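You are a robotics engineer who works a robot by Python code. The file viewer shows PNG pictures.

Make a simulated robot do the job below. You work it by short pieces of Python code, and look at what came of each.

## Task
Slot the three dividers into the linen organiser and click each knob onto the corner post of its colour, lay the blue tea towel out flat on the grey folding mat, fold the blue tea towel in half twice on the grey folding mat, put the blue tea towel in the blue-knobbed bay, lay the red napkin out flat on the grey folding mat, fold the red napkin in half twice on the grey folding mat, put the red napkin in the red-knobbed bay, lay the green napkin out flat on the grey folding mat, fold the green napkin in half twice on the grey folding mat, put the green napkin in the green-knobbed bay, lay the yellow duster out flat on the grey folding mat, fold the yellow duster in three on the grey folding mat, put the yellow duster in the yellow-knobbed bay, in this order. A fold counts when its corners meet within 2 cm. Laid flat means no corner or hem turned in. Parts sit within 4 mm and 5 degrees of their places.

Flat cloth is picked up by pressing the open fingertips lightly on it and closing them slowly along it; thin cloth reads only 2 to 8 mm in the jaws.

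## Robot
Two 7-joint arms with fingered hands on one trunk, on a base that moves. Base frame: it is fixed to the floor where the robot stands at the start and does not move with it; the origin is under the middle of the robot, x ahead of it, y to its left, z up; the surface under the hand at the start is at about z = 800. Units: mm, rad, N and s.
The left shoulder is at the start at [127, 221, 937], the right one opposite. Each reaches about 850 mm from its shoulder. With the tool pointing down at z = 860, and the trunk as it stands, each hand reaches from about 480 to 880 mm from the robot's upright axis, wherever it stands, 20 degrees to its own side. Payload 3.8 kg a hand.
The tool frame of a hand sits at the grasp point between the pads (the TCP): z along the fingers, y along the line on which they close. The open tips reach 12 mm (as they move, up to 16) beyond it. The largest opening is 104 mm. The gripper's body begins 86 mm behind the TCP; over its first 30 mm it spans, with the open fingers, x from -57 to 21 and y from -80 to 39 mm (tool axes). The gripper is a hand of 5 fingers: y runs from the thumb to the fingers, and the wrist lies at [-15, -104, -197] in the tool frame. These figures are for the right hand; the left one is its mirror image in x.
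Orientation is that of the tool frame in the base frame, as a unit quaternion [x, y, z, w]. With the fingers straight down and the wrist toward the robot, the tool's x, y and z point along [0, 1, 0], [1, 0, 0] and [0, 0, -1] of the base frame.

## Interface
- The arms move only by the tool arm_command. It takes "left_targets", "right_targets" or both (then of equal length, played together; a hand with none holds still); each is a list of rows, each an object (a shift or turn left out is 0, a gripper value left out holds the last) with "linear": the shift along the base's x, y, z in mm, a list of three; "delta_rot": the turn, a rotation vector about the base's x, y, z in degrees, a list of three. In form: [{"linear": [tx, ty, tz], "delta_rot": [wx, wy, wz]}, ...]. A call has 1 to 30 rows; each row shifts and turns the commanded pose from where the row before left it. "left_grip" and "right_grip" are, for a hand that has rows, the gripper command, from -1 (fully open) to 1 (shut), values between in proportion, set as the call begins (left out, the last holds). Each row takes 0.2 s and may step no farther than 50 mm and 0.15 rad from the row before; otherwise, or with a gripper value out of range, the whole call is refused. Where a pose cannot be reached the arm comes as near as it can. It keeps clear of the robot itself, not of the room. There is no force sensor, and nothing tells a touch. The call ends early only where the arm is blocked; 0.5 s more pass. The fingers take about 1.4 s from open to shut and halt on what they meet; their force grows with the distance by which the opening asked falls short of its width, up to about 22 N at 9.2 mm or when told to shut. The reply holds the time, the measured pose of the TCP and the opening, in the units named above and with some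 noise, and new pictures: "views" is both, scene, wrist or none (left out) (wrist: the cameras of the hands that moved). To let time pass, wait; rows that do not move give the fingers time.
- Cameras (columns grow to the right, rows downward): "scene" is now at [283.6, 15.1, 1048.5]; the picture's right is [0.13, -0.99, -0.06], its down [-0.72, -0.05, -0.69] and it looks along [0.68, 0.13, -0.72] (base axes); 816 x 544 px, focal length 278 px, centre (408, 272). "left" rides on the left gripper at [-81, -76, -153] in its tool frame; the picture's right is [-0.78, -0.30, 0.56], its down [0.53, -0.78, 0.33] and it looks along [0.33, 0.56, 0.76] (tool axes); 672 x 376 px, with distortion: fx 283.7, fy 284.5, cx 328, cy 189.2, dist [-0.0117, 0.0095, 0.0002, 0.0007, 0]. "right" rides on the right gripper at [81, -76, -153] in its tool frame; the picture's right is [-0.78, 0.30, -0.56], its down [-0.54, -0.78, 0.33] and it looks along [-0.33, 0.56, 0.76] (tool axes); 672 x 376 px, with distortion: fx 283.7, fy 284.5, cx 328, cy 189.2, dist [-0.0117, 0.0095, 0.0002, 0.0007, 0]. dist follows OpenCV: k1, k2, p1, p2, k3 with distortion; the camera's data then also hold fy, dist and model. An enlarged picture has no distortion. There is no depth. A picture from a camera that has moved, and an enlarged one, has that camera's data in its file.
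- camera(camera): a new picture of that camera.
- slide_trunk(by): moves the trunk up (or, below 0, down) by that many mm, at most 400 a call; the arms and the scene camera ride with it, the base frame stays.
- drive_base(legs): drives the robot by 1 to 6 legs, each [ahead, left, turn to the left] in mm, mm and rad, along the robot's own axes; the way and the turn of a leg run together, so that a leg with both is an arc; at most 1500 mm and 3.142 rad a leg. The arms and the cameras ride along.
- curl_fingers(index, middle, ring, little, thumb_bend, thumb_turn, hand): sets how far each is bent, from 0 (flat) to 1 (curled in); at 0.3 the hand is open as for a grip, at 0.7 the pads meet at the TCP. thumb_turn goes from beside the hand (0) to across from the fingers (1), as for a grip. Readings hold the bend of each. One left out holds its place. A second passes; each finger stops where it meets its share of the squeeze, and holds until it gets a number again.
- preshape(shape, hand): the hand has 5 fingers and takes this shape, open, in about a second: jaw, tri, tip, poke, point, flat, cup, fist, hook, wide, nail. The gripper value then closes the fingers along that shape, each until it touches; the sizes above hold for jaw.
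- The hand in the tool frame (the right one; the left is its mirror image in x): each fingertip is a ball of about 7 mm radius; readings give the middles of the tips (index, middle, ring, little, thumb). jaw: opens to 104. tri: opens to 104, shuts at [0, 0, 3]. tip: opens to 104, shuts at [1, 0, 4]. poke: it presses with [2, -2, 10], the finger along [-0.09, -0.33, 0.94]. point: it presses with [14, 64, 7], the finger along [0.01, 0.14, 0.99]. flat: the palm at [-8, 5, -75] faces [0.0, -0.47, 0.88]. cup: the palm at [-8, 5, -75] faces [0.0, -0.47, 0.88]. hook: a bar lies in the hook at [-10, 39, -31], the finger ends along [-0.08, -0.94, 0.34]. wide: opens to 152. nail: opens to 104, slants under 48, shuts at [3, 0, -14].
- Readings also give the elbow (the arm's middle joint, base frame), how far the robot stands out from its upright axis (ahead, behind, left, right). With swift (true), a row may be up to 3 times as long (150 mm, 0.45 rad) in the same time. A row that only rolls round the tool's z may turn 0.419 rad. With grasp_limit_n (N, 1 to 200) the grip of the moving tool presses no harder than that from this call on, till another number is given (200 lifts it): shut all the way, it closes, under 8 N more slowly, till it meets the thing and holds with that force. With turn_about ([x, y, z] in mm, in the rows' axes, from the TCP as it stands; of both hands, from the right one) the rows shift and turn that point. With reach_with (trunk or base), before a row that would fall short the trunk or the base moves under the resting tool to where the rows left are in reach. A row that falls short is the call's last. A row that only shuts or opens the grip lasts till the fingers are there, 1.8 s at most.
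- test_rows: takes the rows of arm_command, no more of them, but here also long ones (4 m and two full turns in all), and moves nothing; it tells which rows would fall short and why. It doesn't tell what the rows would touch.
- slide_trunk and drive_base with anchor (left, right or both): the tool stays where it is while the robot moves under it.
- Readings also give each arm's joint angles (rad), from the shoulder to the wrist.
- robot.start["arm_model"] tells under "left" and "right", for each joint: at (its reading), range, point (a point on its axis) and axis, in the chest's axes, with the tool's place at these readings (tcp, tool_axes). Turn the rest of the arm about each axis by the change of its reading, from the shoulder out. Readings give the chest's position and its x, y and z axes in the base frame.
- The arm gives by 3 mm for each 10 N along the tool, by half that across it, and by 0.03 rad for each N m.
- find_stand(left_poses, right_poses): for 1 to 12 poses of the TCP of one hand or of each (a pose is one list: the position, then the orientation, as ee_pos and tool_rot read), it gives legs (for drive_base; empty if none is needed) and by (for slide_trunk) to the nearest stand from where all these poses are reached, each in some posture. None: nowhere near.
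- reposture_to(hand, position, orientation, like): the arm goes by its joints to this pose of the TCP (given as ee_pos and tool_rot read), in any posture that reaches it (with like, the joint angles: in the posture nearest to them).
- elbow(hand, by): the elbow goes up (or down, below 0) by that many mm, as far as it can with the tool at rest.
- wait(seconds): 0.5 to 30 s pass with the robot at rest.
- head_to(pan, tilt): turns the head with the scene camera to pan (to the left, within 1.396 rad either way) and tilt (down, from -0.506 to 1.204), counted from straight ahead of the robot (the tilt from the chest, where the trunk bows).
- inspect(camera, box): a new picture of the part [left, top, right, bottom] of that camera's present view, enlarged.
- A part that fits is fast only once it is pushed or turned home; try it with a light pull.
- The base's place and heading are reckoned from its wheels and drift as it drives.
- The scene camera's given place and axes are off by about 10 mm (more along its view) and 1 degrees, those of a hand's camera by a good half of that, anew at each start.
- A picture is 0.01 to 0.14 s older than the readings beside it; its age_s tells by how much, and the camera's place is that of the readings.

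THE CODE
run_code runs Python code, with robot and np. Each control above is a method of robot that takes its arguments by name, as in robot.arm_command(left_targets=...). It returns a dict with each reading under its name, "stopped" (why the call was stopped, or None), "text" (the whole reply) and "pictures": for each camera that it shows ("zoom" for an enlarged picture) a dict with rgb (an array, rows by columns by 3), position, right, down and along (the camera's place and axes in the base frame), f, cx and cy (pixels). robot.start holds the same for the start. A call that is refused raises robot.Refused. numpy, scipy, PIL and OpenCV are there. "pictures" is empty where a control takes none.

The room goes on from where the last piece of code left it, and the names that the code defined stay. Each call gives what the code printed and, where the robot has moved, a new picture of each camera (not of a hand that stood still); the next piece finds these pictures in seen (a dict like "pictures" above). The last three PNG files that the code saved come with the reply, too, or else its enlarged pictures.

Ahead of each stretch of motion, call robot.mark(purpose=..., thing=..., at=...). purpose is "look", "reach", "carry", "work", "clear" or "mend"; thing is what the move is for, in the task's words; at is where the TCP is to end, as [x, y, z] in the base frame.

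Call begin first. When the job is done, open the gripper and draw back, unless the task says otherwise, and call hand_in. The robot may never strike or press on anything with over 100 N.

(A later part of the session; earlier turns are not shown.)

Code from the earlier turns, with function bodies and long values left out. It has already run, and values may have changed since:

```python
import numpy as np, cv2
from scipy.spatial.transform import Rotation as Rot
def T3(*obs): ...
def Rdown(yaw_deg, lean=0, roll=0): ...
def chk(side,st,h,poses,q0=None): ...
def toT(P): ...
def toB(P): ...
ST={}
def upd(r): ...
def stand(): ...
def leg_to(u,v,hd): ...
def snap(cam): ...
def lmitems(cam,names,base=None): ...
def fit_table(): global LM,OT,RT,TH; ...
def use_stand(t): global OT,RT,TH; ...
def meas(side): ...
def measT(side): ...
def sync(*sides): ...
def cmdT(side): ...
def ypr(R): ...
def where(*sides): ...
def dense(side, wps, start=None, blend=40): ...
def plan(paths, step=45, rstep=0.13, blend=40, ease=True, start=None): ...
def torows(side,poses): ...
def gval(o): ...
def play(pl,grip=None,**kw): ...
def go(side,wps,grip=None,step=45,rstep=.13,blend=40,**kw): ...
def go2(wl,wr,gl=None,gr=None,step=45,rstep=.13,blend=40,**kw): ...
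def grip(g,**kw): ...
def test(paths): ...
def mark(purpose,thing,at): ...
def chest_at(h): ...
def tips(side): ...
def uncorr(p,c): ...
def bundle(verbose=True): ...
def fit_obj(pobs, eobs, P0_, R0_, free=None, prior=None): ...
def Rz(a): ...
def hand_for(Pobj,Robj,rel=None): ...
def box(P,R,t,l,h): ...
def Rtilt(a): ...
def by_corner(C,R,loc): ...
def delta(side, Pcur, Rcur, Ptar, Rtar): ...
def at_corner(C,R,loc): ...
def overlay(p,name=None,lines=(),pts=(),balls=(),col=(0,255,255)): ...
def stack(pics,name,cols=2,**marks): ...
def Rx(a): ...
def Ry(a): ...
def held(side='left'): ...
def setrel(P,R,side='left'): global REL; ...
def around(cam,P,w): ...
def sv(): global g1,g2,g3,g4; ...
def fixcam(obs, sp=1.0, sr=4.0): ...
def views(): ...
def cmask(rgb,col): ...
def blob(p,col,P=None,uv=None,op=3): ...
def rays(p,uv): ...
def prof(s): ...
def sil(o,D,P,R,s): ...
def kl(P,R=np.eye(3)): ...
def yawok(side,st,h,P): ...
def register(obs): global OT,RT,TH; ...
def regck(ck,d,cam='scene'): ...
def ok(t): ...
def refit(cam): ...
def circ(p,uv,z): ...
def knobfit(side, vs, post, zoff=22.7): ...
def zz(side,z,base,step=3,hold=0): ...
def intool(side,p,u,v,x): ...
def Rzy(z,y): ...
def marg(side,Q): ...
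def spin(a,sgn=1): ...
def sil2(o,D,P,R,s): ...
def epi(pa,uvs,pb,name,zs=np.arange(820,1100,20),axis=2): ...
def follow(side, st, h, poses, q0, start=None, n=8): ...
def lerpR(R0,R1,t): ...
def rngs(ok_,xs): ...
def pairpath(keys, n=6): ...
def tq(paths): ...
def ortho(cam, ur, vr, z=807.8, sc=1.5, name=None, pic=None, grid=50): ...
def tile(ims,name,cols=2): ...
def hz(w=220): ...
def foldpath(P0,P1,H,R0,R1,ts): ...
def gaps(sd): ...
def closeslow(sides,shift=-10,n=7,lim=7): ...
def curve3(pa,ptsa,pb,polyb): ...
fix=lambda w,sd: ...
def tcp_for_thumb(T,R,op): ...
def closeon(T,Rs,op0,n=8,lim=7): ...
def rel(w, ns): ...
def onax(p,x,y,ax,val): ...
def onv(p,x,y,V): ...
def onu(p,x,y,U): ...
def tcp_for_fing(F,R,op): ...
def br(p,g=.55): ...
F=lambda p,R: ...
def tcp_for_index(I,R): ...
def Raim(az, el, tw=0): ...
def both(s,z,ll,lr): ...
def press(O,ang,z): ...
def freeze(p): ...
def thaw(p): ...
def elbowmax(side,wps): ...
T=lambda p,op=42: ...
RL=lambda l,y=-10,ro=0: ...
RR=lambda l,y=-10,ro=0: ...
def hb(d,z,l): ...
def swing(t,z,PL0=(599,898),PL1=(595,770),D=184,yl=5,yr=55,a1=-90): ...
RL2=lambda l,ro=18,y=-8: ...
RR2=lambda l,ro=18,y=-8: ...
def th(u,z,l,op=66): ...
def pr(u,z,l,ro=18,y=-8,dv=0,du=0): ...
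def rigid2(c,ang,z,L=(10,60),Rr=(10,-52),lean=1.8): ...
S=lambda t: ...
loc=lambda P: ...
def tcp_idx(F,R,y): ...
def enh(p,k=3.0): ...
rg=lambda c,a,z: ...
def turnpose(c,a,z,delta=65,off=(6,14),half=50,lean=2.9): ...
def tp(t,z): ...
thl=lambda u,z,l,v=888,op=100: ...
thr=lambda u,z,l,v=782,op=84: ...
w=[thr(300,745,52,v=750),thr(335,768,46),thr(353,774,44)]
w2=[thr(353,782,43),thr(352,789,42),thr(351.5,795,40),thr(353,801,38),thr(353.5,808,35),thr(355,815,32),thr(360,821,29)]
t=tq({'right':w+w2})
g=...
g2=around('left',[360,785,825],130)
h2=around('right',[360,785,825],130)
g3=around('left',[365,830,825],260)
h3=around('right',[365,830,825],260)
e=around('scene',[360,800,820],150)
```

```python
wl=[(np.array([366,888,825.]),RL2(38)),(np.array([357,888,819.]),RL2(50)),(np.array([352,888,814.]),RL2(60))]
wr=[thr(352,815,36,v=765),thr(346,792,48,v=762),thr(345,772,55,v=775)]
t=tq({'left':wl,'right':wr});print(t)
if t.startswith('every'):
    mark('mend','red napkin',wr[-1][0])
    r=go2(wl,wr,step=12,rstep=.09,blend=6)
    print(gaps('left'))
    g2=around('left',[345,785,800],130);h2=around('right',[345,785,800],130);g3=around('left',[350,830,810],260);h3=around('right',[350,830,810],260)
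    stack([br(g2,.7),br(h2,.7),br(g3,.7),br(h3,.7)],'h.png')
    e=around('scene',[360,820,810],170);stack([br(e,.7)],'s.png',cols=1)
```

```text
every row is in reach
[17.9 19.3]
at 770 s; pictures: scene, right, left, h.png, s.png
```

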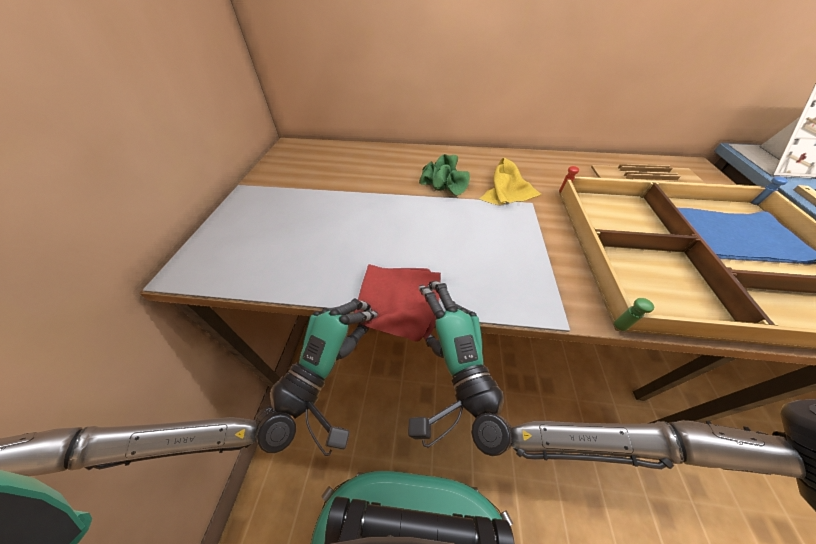

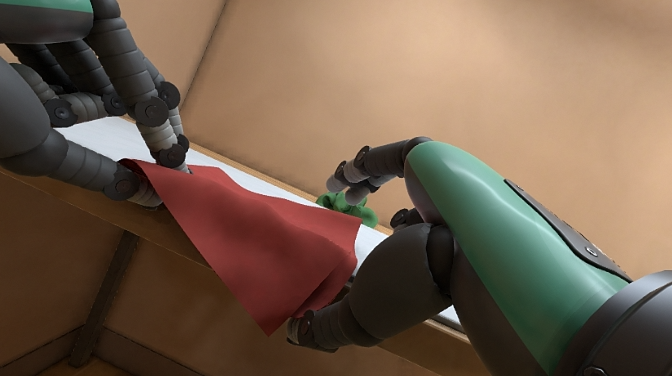

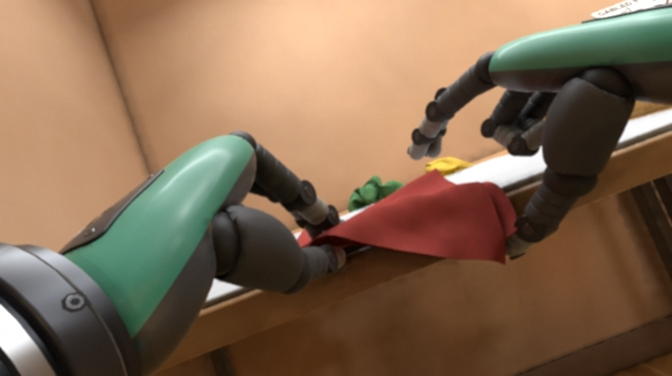

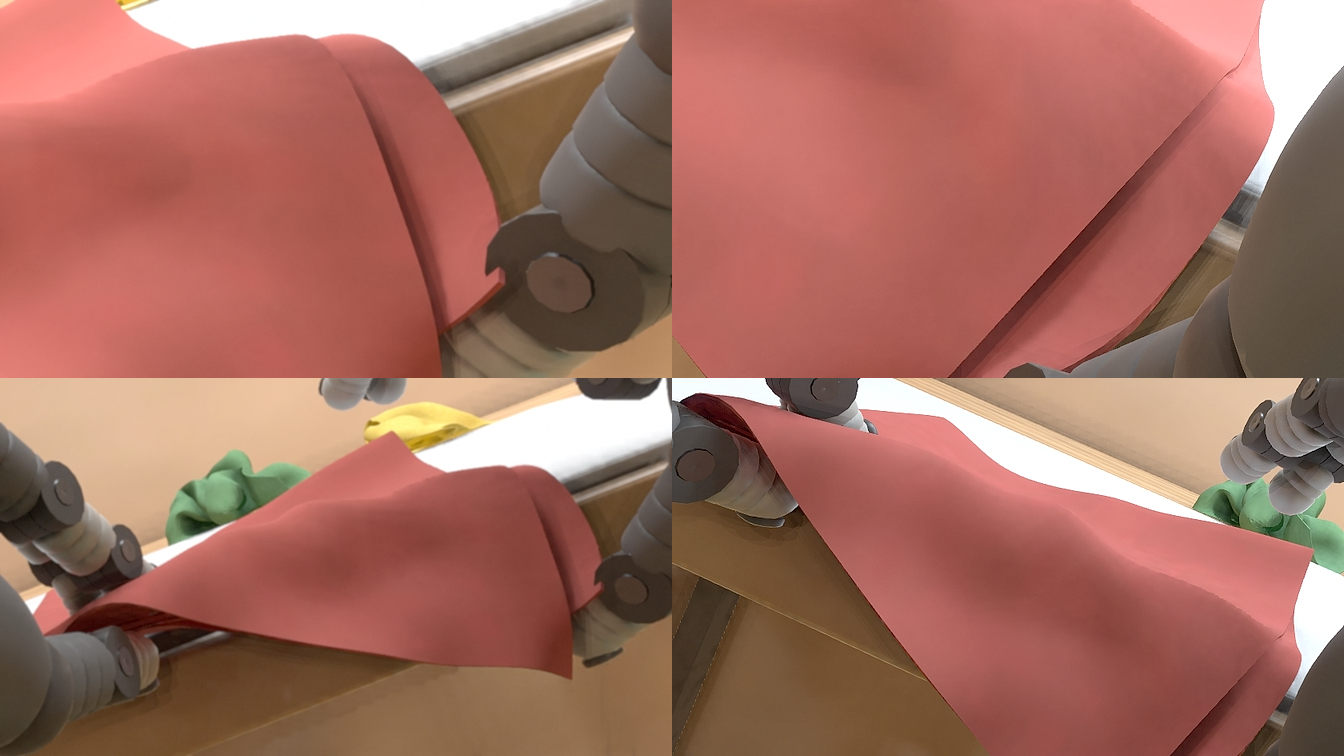

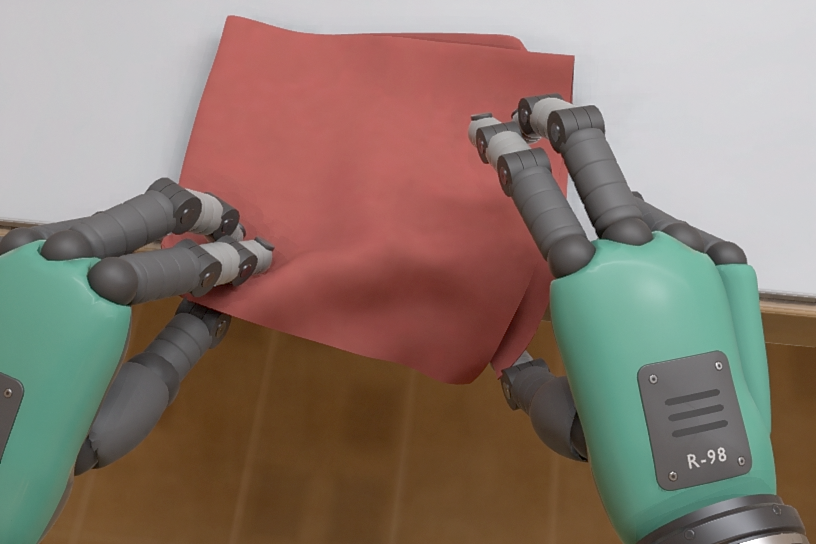

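```python
wl=[(np.array([356,888,840.]),RL2(52)),(np.array([385,888,900.]),RL2(35)),(np.array([440,888,990.]),RL2(12)),(np.array([470,880,1075.]),RL2(0))]
wr=[thr(335,762,55,v=745),(np.array([320,700,850.]),RR2(40)),(np.array([400,660,960.]),RR2(15)),(np.array([460,660,1030.]),RR2(0))]
t=tq({'left':wl,'right':wr});print(t)
if t.startswith('every'):
    mark('mend','red napkin',wl[-1][0])
    r=go2(wl,wr,step=24,rstep=.1,blend=20)
    print(gaps('left'))
    e=around('scene',[470,830,980],300);stack([br(e,.6)],'s.png',cols=1)
    stack([br(around('left',[470,810,980],330),.6),br(around('right',[470,810,980],330),.6)],'h.png')
```

```text
every row is in reach
[20.2 19.7]
at 775 s; pictures: scene, right, left, s.png, h.png
```

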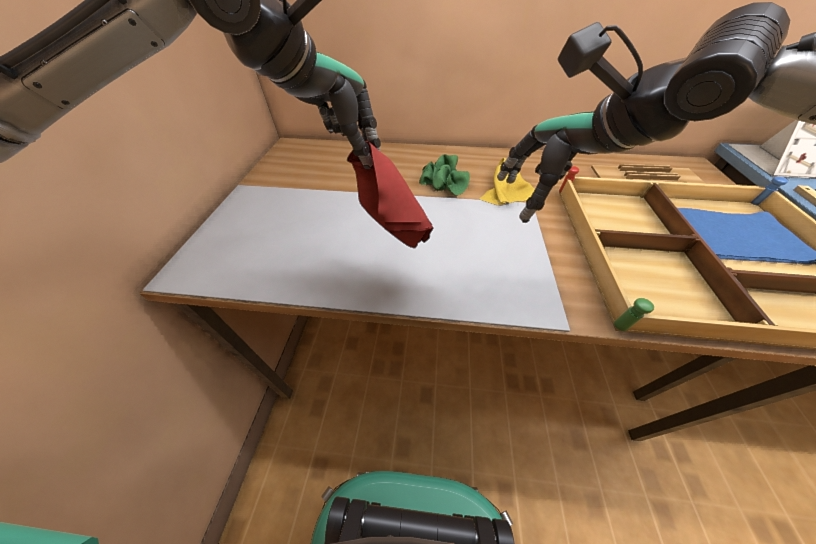

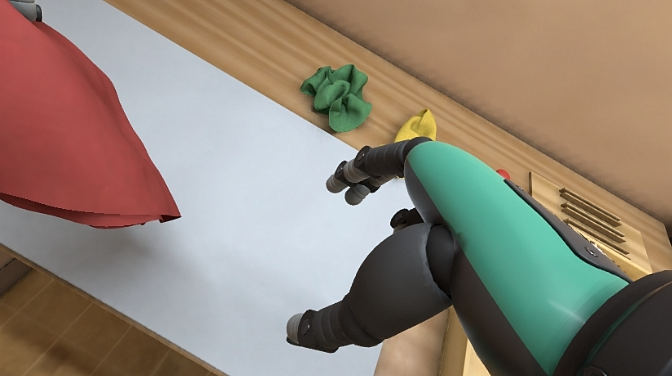

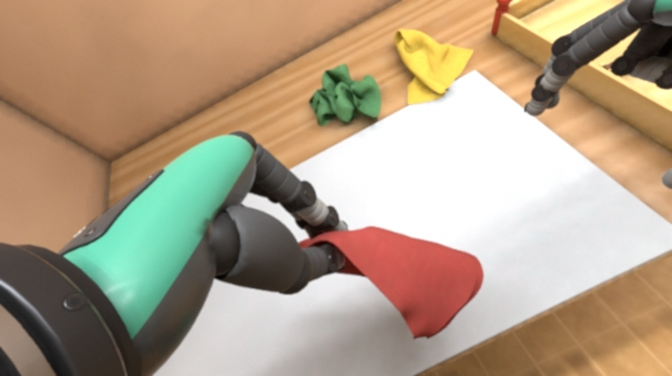

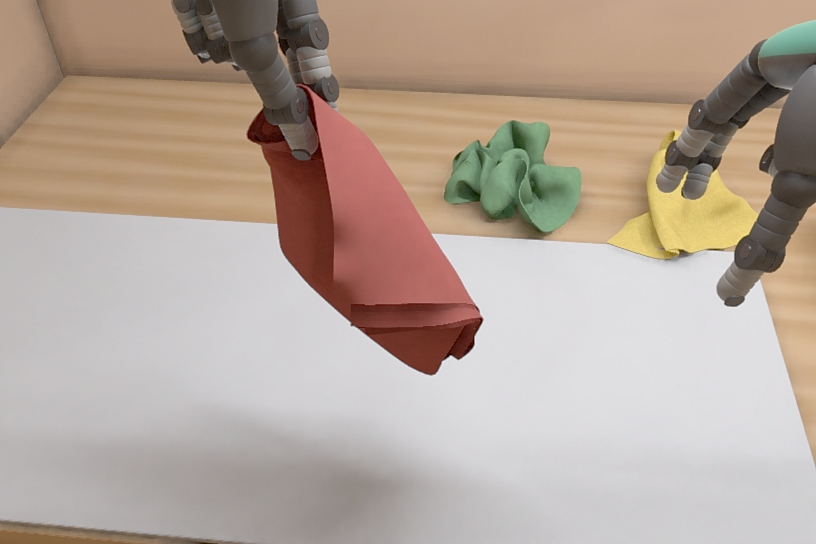

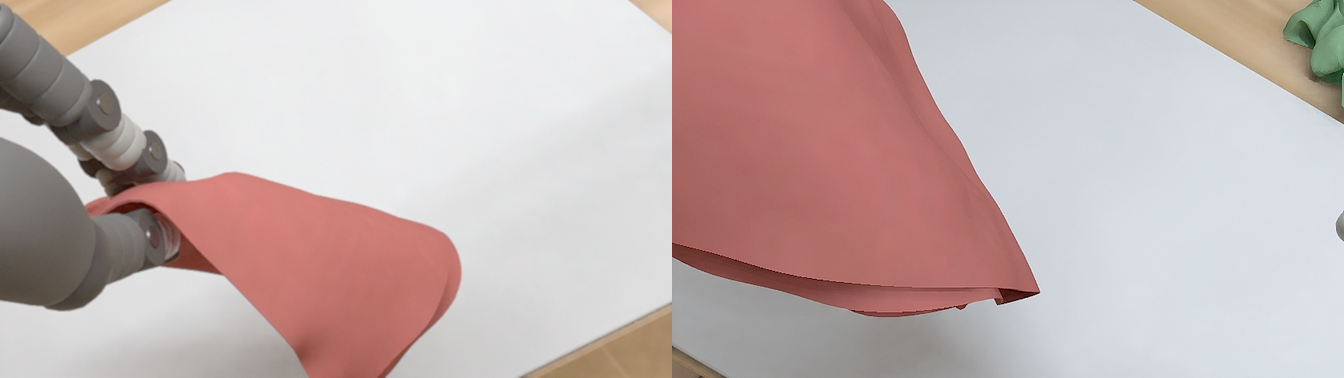

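```python
Pc=T3((e,351,304),(snap('left'),415,337))[0];print(Pc)
e2_=around('scene',Pc+[0,0,-5],70);g=around('left',Pc,90)
stack([br(e2_,.5)],'s.png',cols=1);stack([br(g,.6)],'h.png',cols=1)
```

```text
[ 397.78  857.06 1012.85]
at 775 s; pictures: s.png, h.png
```

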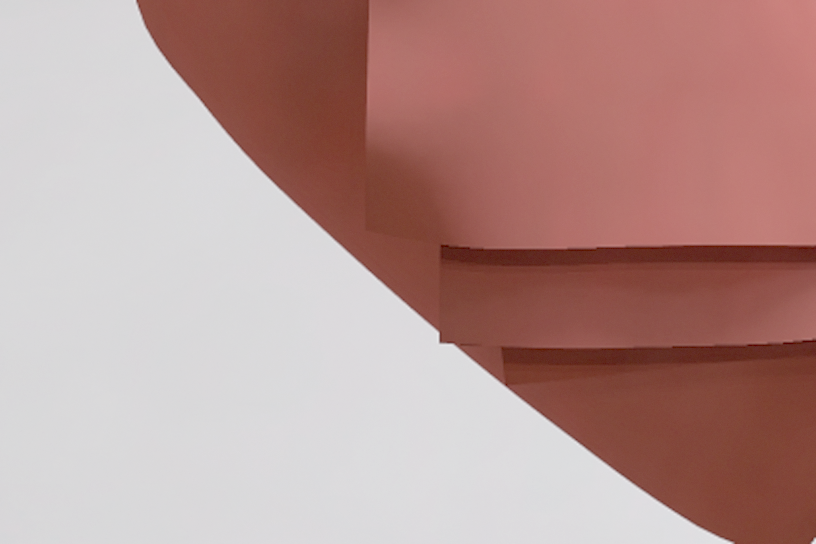

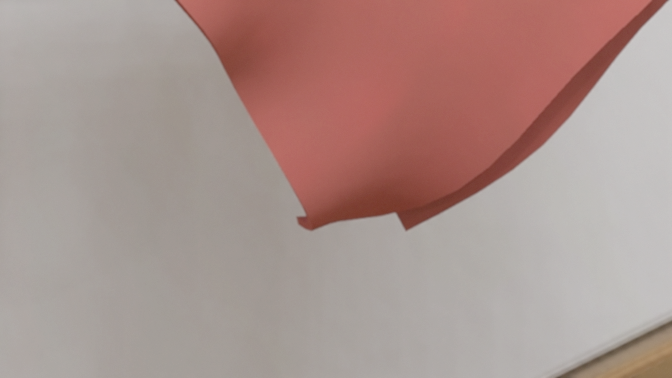

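```python
Rn=Rdown(0,0,28);Pn=np.array([480,880,1090.])
t=tq({'left':[(Pn,Rn)]});print(t)
if t.startswith('every'):
    mark('mend','red napkin',Pn)
    r=go('left',[(Pn,Rn)],rstep=.1)
    print(gaps('left'))
    e=around('scene',[480,840,990],300);stack([br(e,.6)],'s.png',cols=1)
    stack([br(around('left',[480,820,1000],330),.6),br(around('right',[480,820,1000],330),.6)],'h.png')
```

```text
every row is in reach
[18.4 19.7]
at 778 s; pictures: scene, left, s.png, h.png
```

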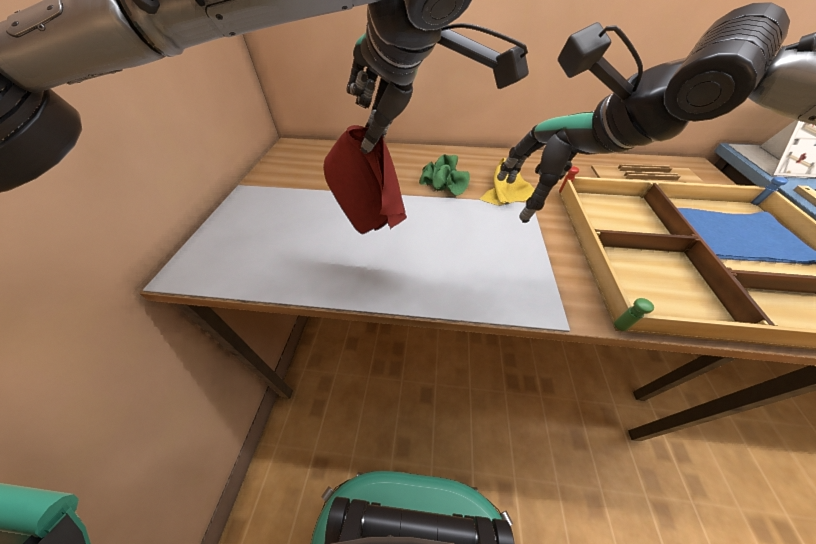

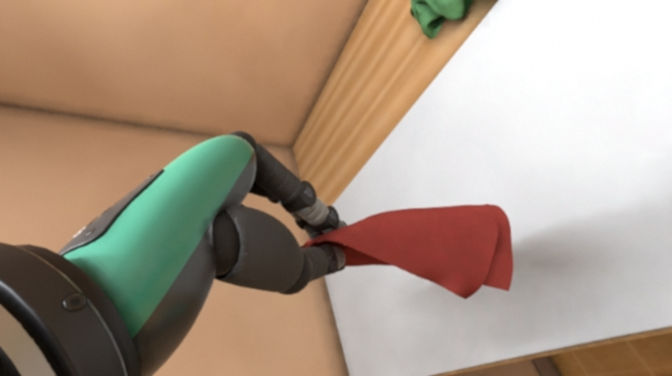

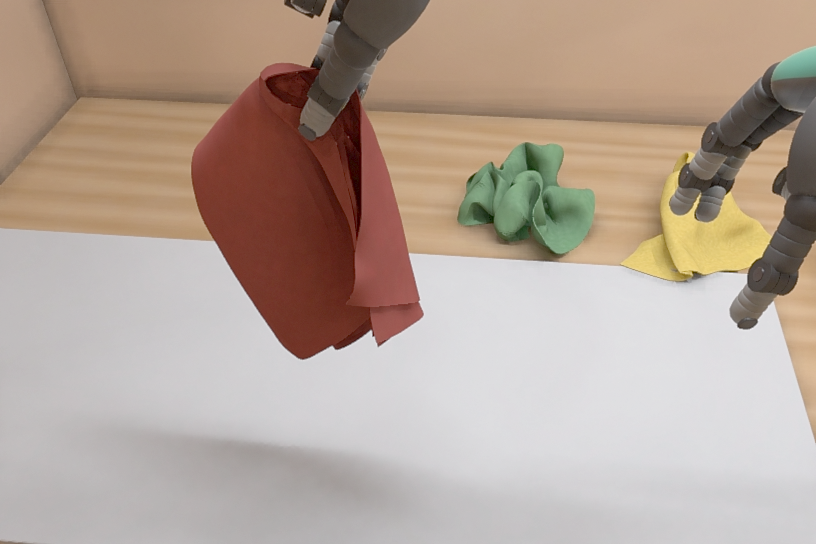

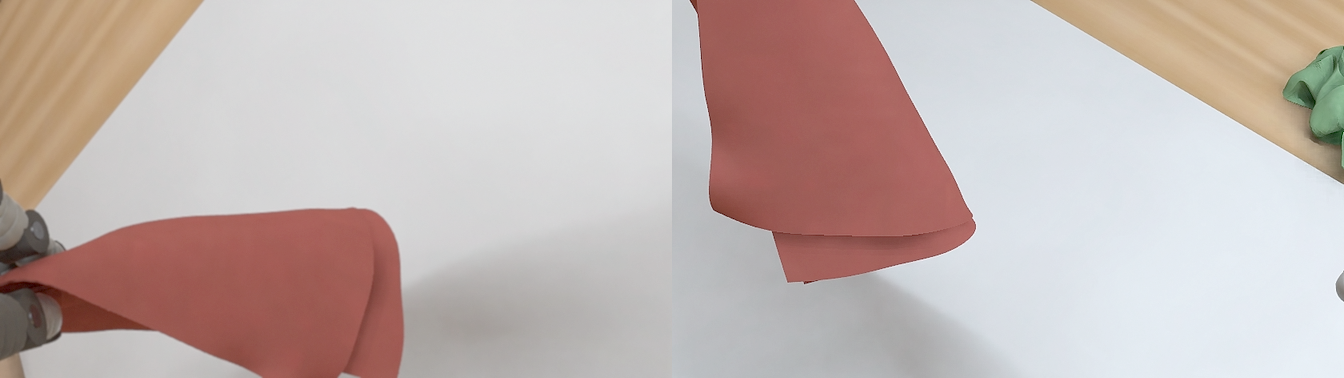

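```python
pL=snap('left')
Pc=T3((e,348,303),(pL,466,298))[0];print(Pc)
e2_=around('scene',Pc+[5,-10,-5],110);g=around('left',Pc+[5,-10,0],150);h_=around('right',Pc+[5,-10,0],150)
stack([br(e2_,.5)],'s.png',cols=1);stack([br(g,.6),br(h_,.6)],'h.png')
```

```text
[ 426.22  867.55 1004.69]
at 778 s; pictures: s.png, h.png
```

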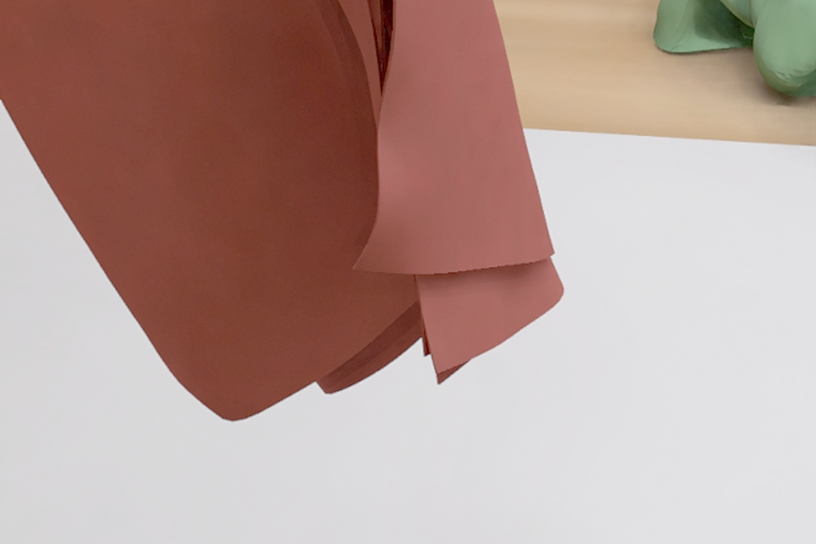

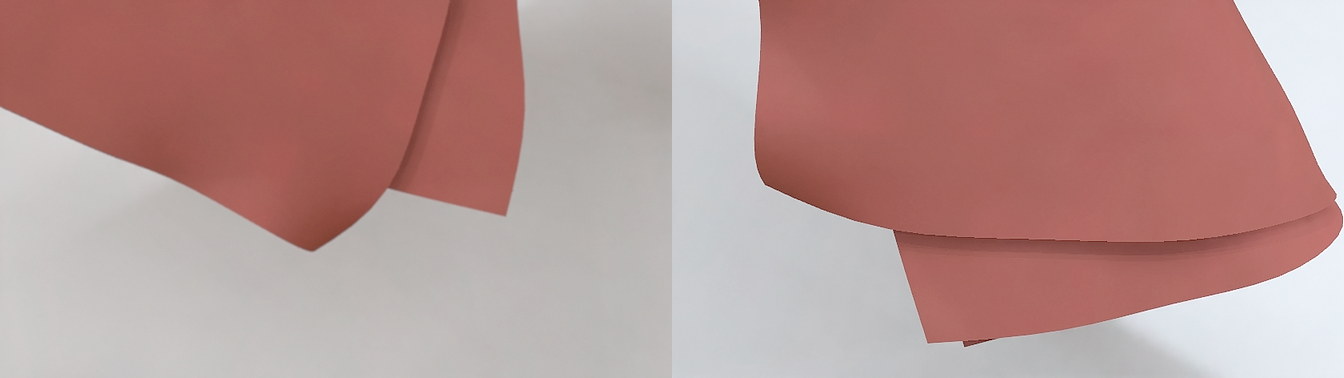

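```python
print('c1',T3((e2_,354,269),(g,313,251),(h_,765-672,184)))
print('c2',T3((e2_,436,373),(g,507,216),(h_,928-672,343)))
print('bottom edge');C1=curve3(e2_,[(385,273),(415,274),(460,271),(500,265),(540,259)],h_,[(93,184),(150,211),(222,230),(300,237),(400,240),(480,241),(560,232),(620,217),(660,203)])
print('hem');C2=curve3(e2_,[(368,240),(378,200),(379,130),(385,80),(392,20)],g,[(313,251),(250,218),(170,177),(100,150),(0,107)])
print('hem2');C3=curve3(e2_,[(428,340),(416,278)],g,[(507,216),(388,187),(250,150)])
```

```text
c1 (array([ 424.58,  867.92, 1004.99]), [0.8, 1.5, 1.1])
c2 (array([421.41, 851.15, 980.73]), [1.1, 1.7, 1.1])
bottom edge
(385, 273) [  0. 133. 203.] [ 424.   861.9 1005.6]
(415, 274) [  0. 186. 220.] [ 425.9  855.9 1004.4]
(460, 271) [  0. 287. 236.] [ 432.   847.4 1001. ]
(500, 265) [  0. 392. 240.] [440.7 840.2 996.6]
(540, 259) [  0. 517. 237.] [453.9 833.2 988.6]
hem
(368, 240) [  0. 284. 236.] [ 428.   865.7 1010.6]
(378, 200) [  0. 250. 218.] [ 430.9  863.5 1018.8]
(379, 130) [  0. 173. 179.] [ 438.1  863.7 1030.8]
(385, 80) [  0. 126. 160.] [ 441.2  862.2 1040.4]
(392, 20) [  0.  67. 136.] [ 445.2  860.6 1051.5]
hem2
(428, 340) [  0. 443. 200.] [426.8 854.4 986. ]
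(416, 278) [  0. 359. 179.] [432.5 857.3 998.2]
at 778 s; pictures: none, as the robot has not moved
```

```python
def Rzy(z,y):
    z=np.array(z,float);z/=np.linalg.norm(z);y=np.array(y,float);y-=z*(y@z);y/=np.linalg.norm(y);return np.column_stack([np.cross(y,z),y,z])
Rz=lambda a:Rot.from_euler('z',a,degrees=True).as_matrix()
off=np.array([428,862,1012.])-Pn;nrm=np.array([-.83,-.31,.39]);tg=np.array([.35,-.94,0])
for a_ in (45,60,75):
  for Pq in ([520,800,1090],[520,720,1090]):
    Pq=np.array(Pq,float);Rq=Rdown(a_,0,28);G=Pq+Rz(a_)@off;Rg=Rzy(Rz(a_)@tg,Rz(a_)@nrm)
    print(a_,Pq,'L:',tq({'left':[(Pq,Rq)]})[:70],'| R:',tq({'right':[(G-60*Rg[:,2],Rg),(G,Rg)]})[:110])
```

```text
45 [ 520.  800. 1090.] L: left hand would fall short: row 1 (row 1: joint 2, 6 at its end (1 is  | R: every row is in reach
45 [ 520.  720. 1090.] L: left hand would fall short: row 1 (row 1: joint 2, 6 at its end (1 is  | R: every row is in reach
60 [ 520.  800. 1090.] L: left hand would fall short: row 1 (row 1: joint 2, 6 at its end (1 is  | R: every row is in reach
60 [ 520.  720. 1090.] L: left hand would fall short: row 1 (row 1: joint 2, 6 at its end (1 is  | R: every row is in reach
75 [ 520.  800. 1090.] L: left hand would fall short: row 1 (row 1: joint 2, 6 at its end (1 is  | R: every row is in reach
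75 [ 520.  720. 1090.] L: left hand would fall short: row 1 (row 1: joint 2, 6 at its end (1 is  | R: every row is in reach
at 778 s; pictures: scene
```

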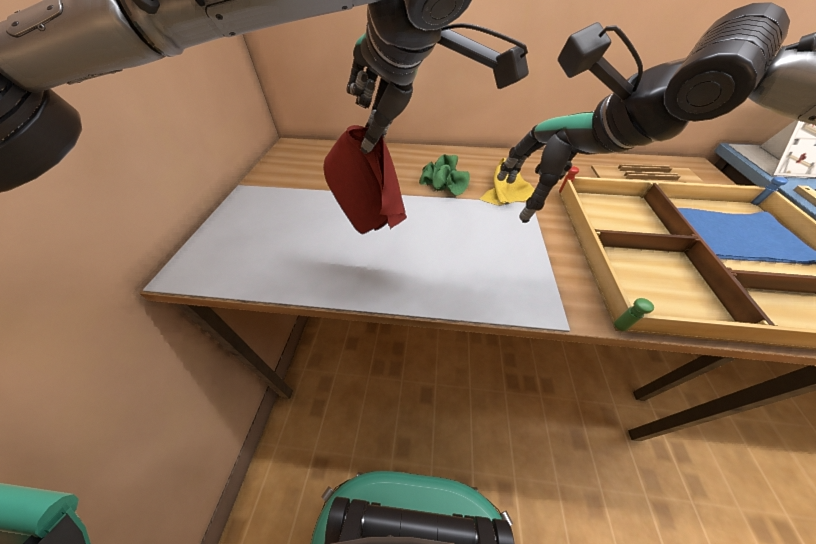

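```python
for a_,ro in ((45,10),(60,5),(60,-5),(70,-5),(75,-15),(35,20)):
  for Pq in ([500,830,1050],[540,860,1030]):
    Pq=np.array(Pq,float);Rq=Rdown(a_,0,ro)
    print(a_,ro,Pq,'L:',tq({'left':[(Pq,Rq)]})[:110])
```

```text
45 10 [ 500.  830. 1050.] L: every row is in reach
45 10 [ 540.  860. 1030.] L: every row is in reach
60 5 [ 500.  830. 1050.] L: every row is in reach
60 5 [ 540.  860. 1030.] L: every row is in reach
60 -5 [ 500.  830. 1050.] L: every row is in reach
60 -5 [ 540.  860. 1030.] L: every row is in reach
70 -5 [ 500.  830. 1050.] L: every row is in reach
70 -5 [ 540.  860. 1030.] L: every row is in reach
75 -15 [ 500.  830. 1050.] L: every row is in reach
75 -15 [ 540.  860. 1030.] L: every row is in reach
35 20 [ 500.  830. 1050.] L: every row is in reach
35 20 [ 540.  860. 1030.] L: every row is in reach
at 778 s; pictures: scene
```

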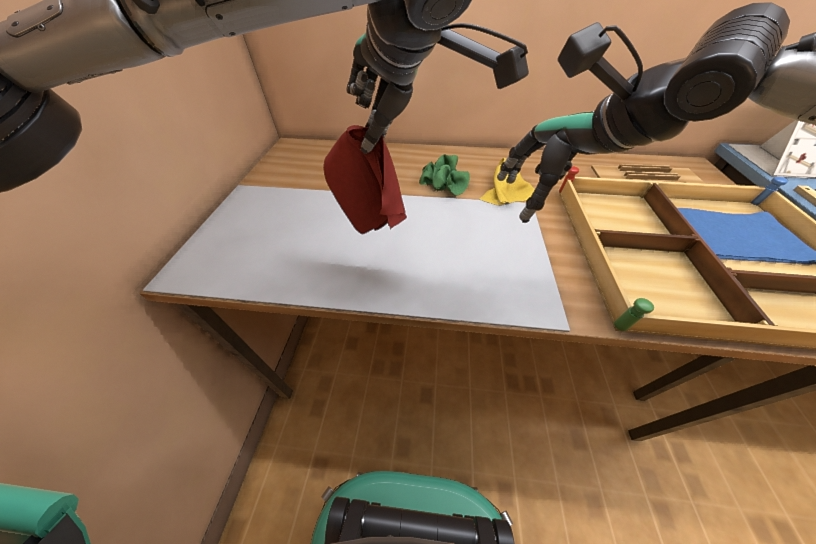

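```python
Pq=np.array([530,840,1060.]);Rq=Rdown(68,0,-5)
Rg=Rzy([1,-.08,0],[0,-.92,.39]);Pg=np.array([425,770,985.])
wl=[((Pn+Pq)/2,Rdown(30,0,8)),(Pq,Rq)];P0,R0=cmdT('right');wr=[(np.array([425,690,995.]),lerpR(R0,Rg,.55)),(Pg,Rg)]
t=tq({'left':wl,'right':wr});print(t)
if t.startswith('every'):
    mark('mend','red napkin',Pg)
    r=go2(wl,wr,gr=36,rstep=.12)
    e=around('scene',[530,800,990],260);stack([br(e,.55)],'s.png',cols=1)
    stack([br(around('left',[530,790,990],260),.6),br(around('right',[530,790,990],260),.6)],'h.png')
```

```text
every row is in reach
at 783 s; pictures: scene, right, left, s.png, h.png
```

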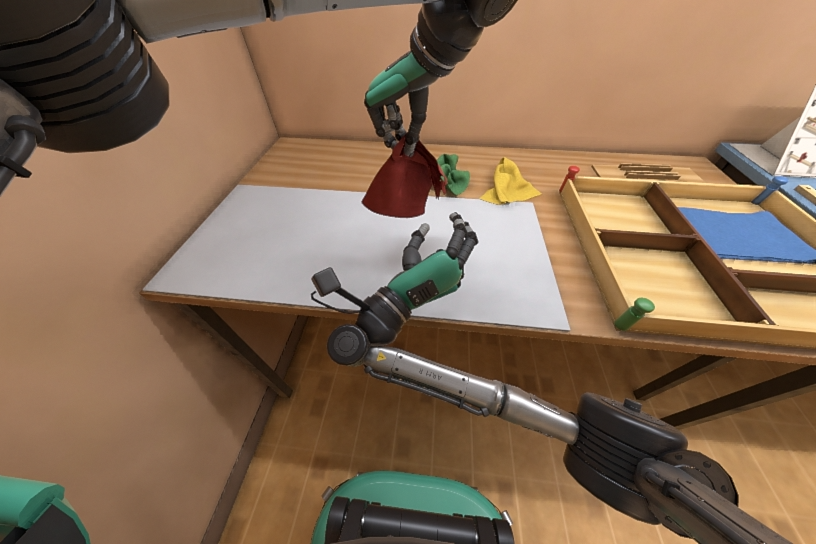

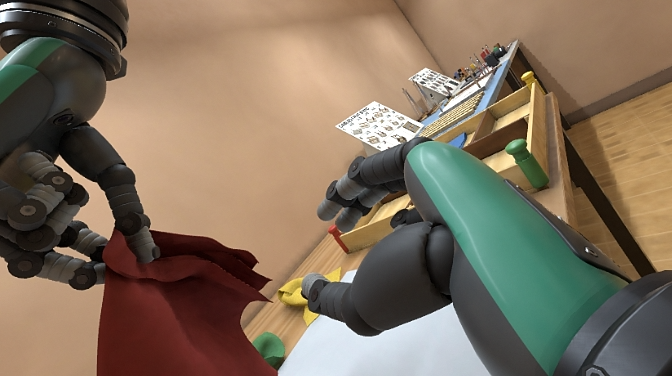

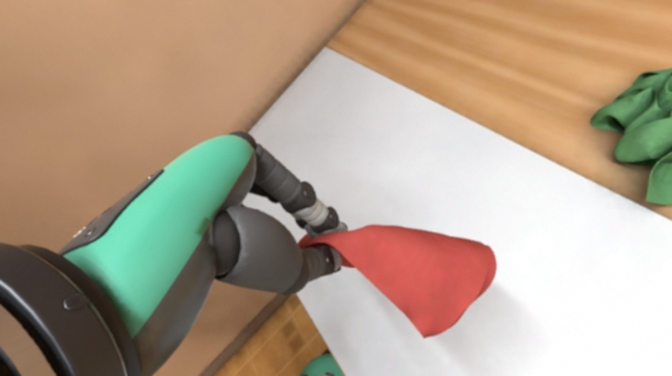

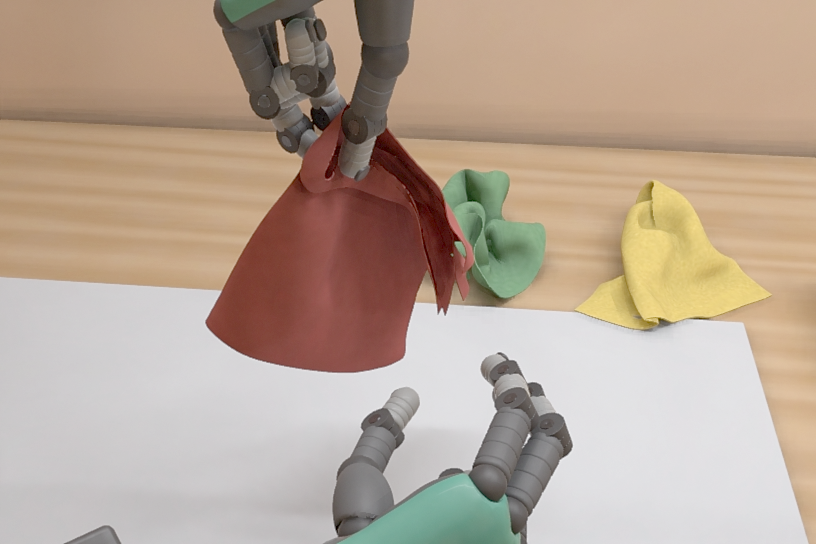

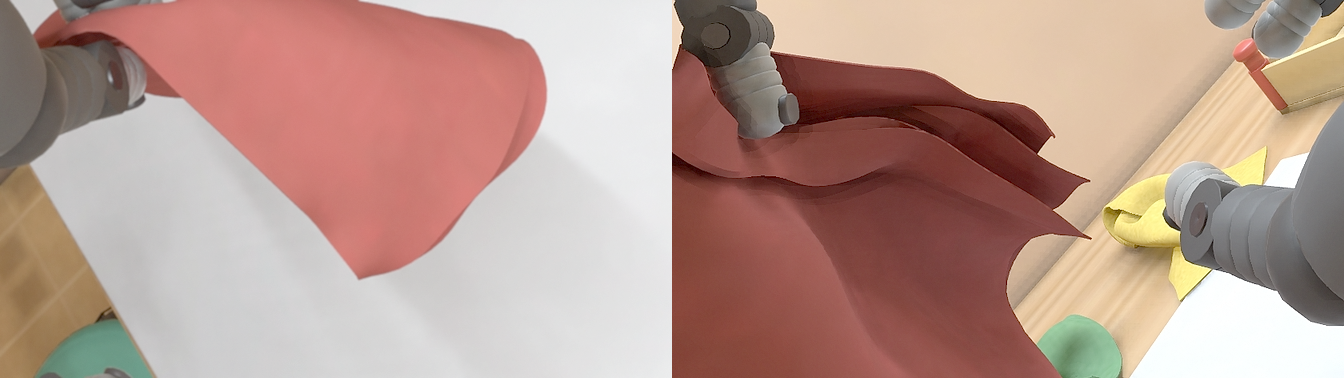

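```python
Pc=np.array([530,765,990.])
e=around('scene',Pc,70);g=around('left',Pc,120);h_=around('right',Pc,110)
stack([br(e,.5)],'s.png',cols=1);stack([br(g,.6),br(h_,.5)],'h.png')
```

```text
at 783 s; pictures: s.png, h.png
```

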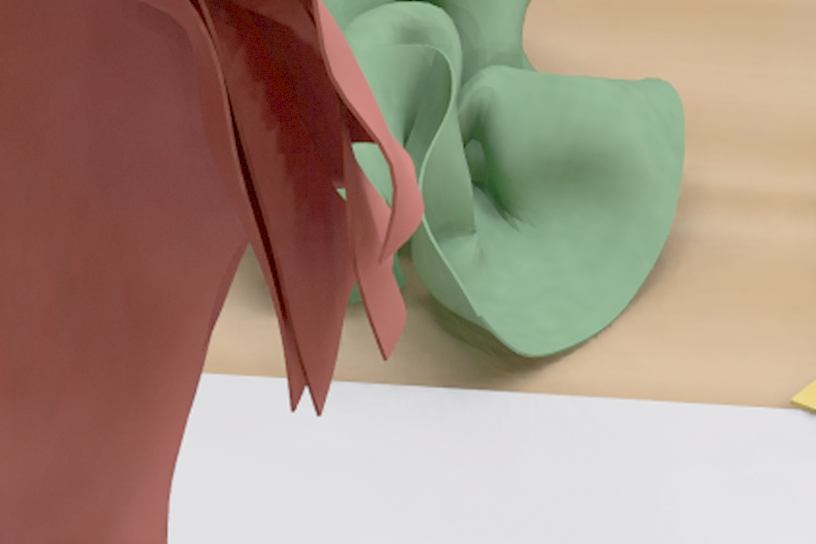

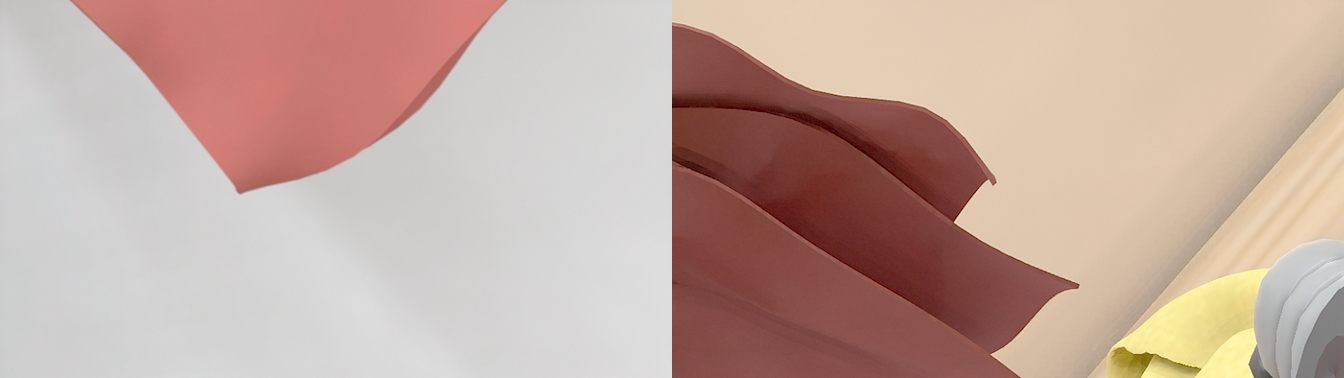

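```python
print('c1',T3((e,381,261),(g,240,192),(h_,995-672,182)))
print('c2',T3((e,387,359),(h_,1078-672,286)))
print('hem1');C2=curve3(e,[(390,215),(392,170),(370,125),(340,80),(322,20)],h_,[(323,182),(300,148),(275,120),(250,107),(200,100),(140,90),(100,68),(40,35),(0,22)])
print('hem2');C3=curve3(e,[(370,310),(356,265),(348,200),(345,140)],h_,[(406,286),(330,252),(280,222),(220,180),(160,130),(100,110),(0,107)])
print('bot1');C4=curve3(g,[(280,184),(330,170),(380,140),(420,88)],e,[(381,261),(410,238),(422,210),(410,160),(385,143),(352,141)])
```

```text
c1 (array([521.82, 770.6 , 995.34]), [1.7, 1.0, 1.7])
c2 (array([531.24, 766.65, 972.54]), [1.2, 1.2])
hem1
(390, 215) [  0. 274. 119.] [ 521.4  769.7 1005.5]
(392, 170) [  0. 240. 106.] [ 526.6  770.  1009.8]
(370, 125) [  0. 188.  98.] [ 529.5  773.9 1015.4]
(340, 80) [  0. 132.  85.] [ 530.   778.9 1022. ]
(322, 20) [ 0. 72. 53.] [ 530.6  782.3 1031. ]
hem2
(370, 310) [  0. 336. 255.] [530.9 771.  982.8]
(356, 265) [  0. 290. 228.] [530.9 773.9 990.6]
(348, 200) [  0. 232. 189.] [ 532.8  776.  1000.6]
(345, 140) [  0. 182. 149.] [ 534.3  777.3 1009.9]
bot1
(280, 184) [  0. 388. 255.] [526.  769.2 995.7]
(330, 170) [  0. 405. 242.] [531.8 766.6 994.6]
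(380, 140) [  0. 410. 237.] [538.5 765.6 991.3]
(420, 88) [  0. 398. 248.] [546.  767.1 984.5]
at 783 s; pictures: none, as the robot has not moved
```

```python
h2=around('right',[528,775,968],90);stack([br(h2,.5)],'h.png',cols=1)
h0=around('right',[530,790,990],260)
print(T3((e,319,415),(h0,1091-672,238)),T3((e,293,411),(h0,1091-672,238)))
print(np.round(ST['right_fingertips'],1)[[0,1,4]],toT(tips('right'))[[0,1,4]])
```

```text
(array([538.63, 776.52, 956.02]), [1.2, 1.2]) (array([533.26, 779.97, 958.79]), [2.7, 2.7])
[[  8.   25.8   4.5]
 [ -8.3  24.7   4.3]
 [  0.1 -26.    3.4]] [[ 429.05  751.52 1002.34]
 [ 428.5   746.2   986.9 ]
 [ 431.46  796.08  974.87]]
at 783 s; pictures: h.png
```

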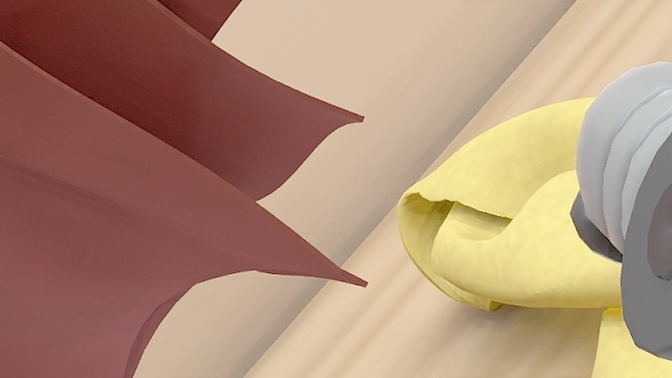

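```python
Rg=Rzy([1,-.05,0],[0,-.95,.3])
tg_=lambda u,v,z:(tcp_for_thumb([u,v,z],Rg,37),Rg)
w=[tg_(495,755,979),tg_(537,756,979),tg_(537,770,979),tg_(536,783,981)]
mark('mend','red napkin',tg_(535,777,1003)[0])
r=go('right',w,step=14,blend=7)
print(toT(tips('right'))[[0,1,4]])
e=around('scene',Pc,80);g=around('left',Pc,120);h_=around('right',Pc+[0,5,0],110)
stack([br(e,.5)],'s.png',cols=1);stack([br(g,.6),br(h_,.5)],'h.png')
```

```text
[[ 534.8   737.45 1004.05]
 [ 534.46  733.5   988.2 ]
 [ 536.    784.32  980.61]]
at 786 s; pictures: scene, right, s.png, h.png
```

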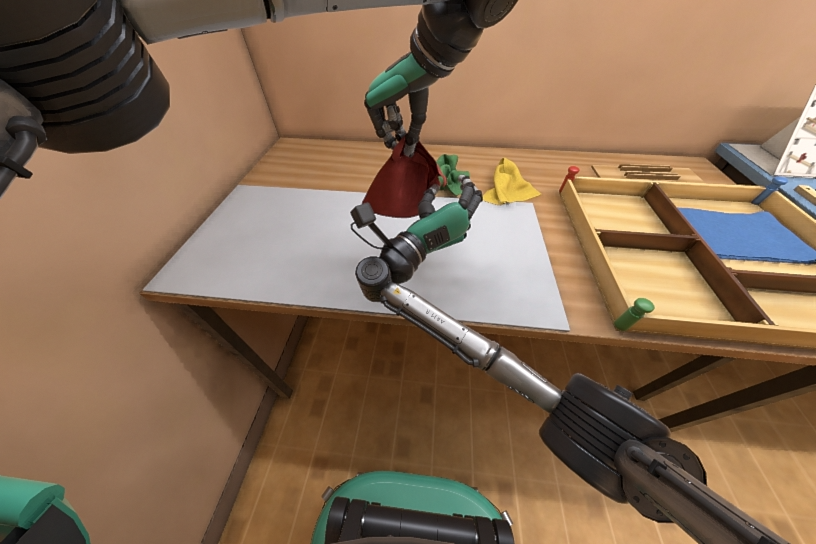

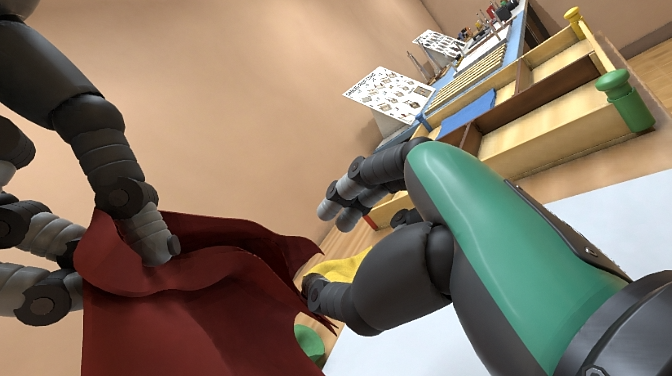

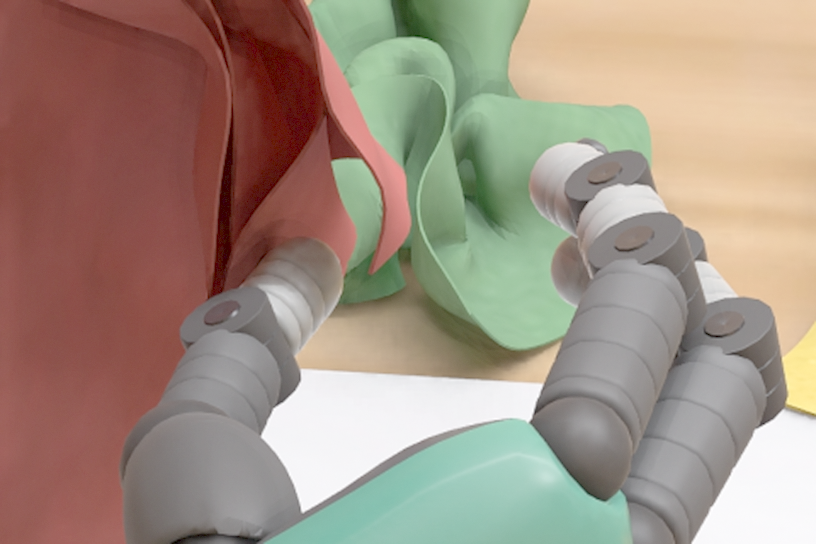

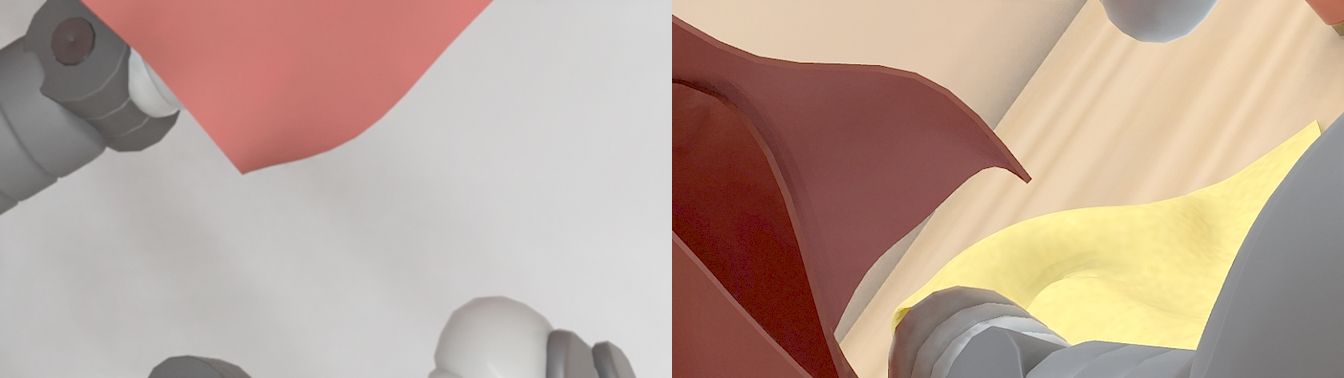

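```python
r=play({'right':[tg_(535,781,989),tg_(534,779.5,996),tg_(534,779,1001)]})
h1=around('right',Pc+[0,5,8],110);e1_=around('scene',Pc+[0,0,8],80)
r=closeon({'right':[534,778,1002]},{'right':Rg},37,n=6,lim=12)
r=play({'right':[cmdT('right')]*4})
print(gaps('right'))
e=around('scene',Pc+[0,0,8],80);g=around('left',Pc,120);h_=around('right',Pc+[0,5,8],110)
stack([br(e1_,.5),br(e,.5)],'s.png',cols=2);stack([br(h1,.5),br(h_,.5),br(g,.6)],'h.png')
```

```text
[13.5 10.5]
at 791 s; pictures: scene, right, s.png, h.png
```

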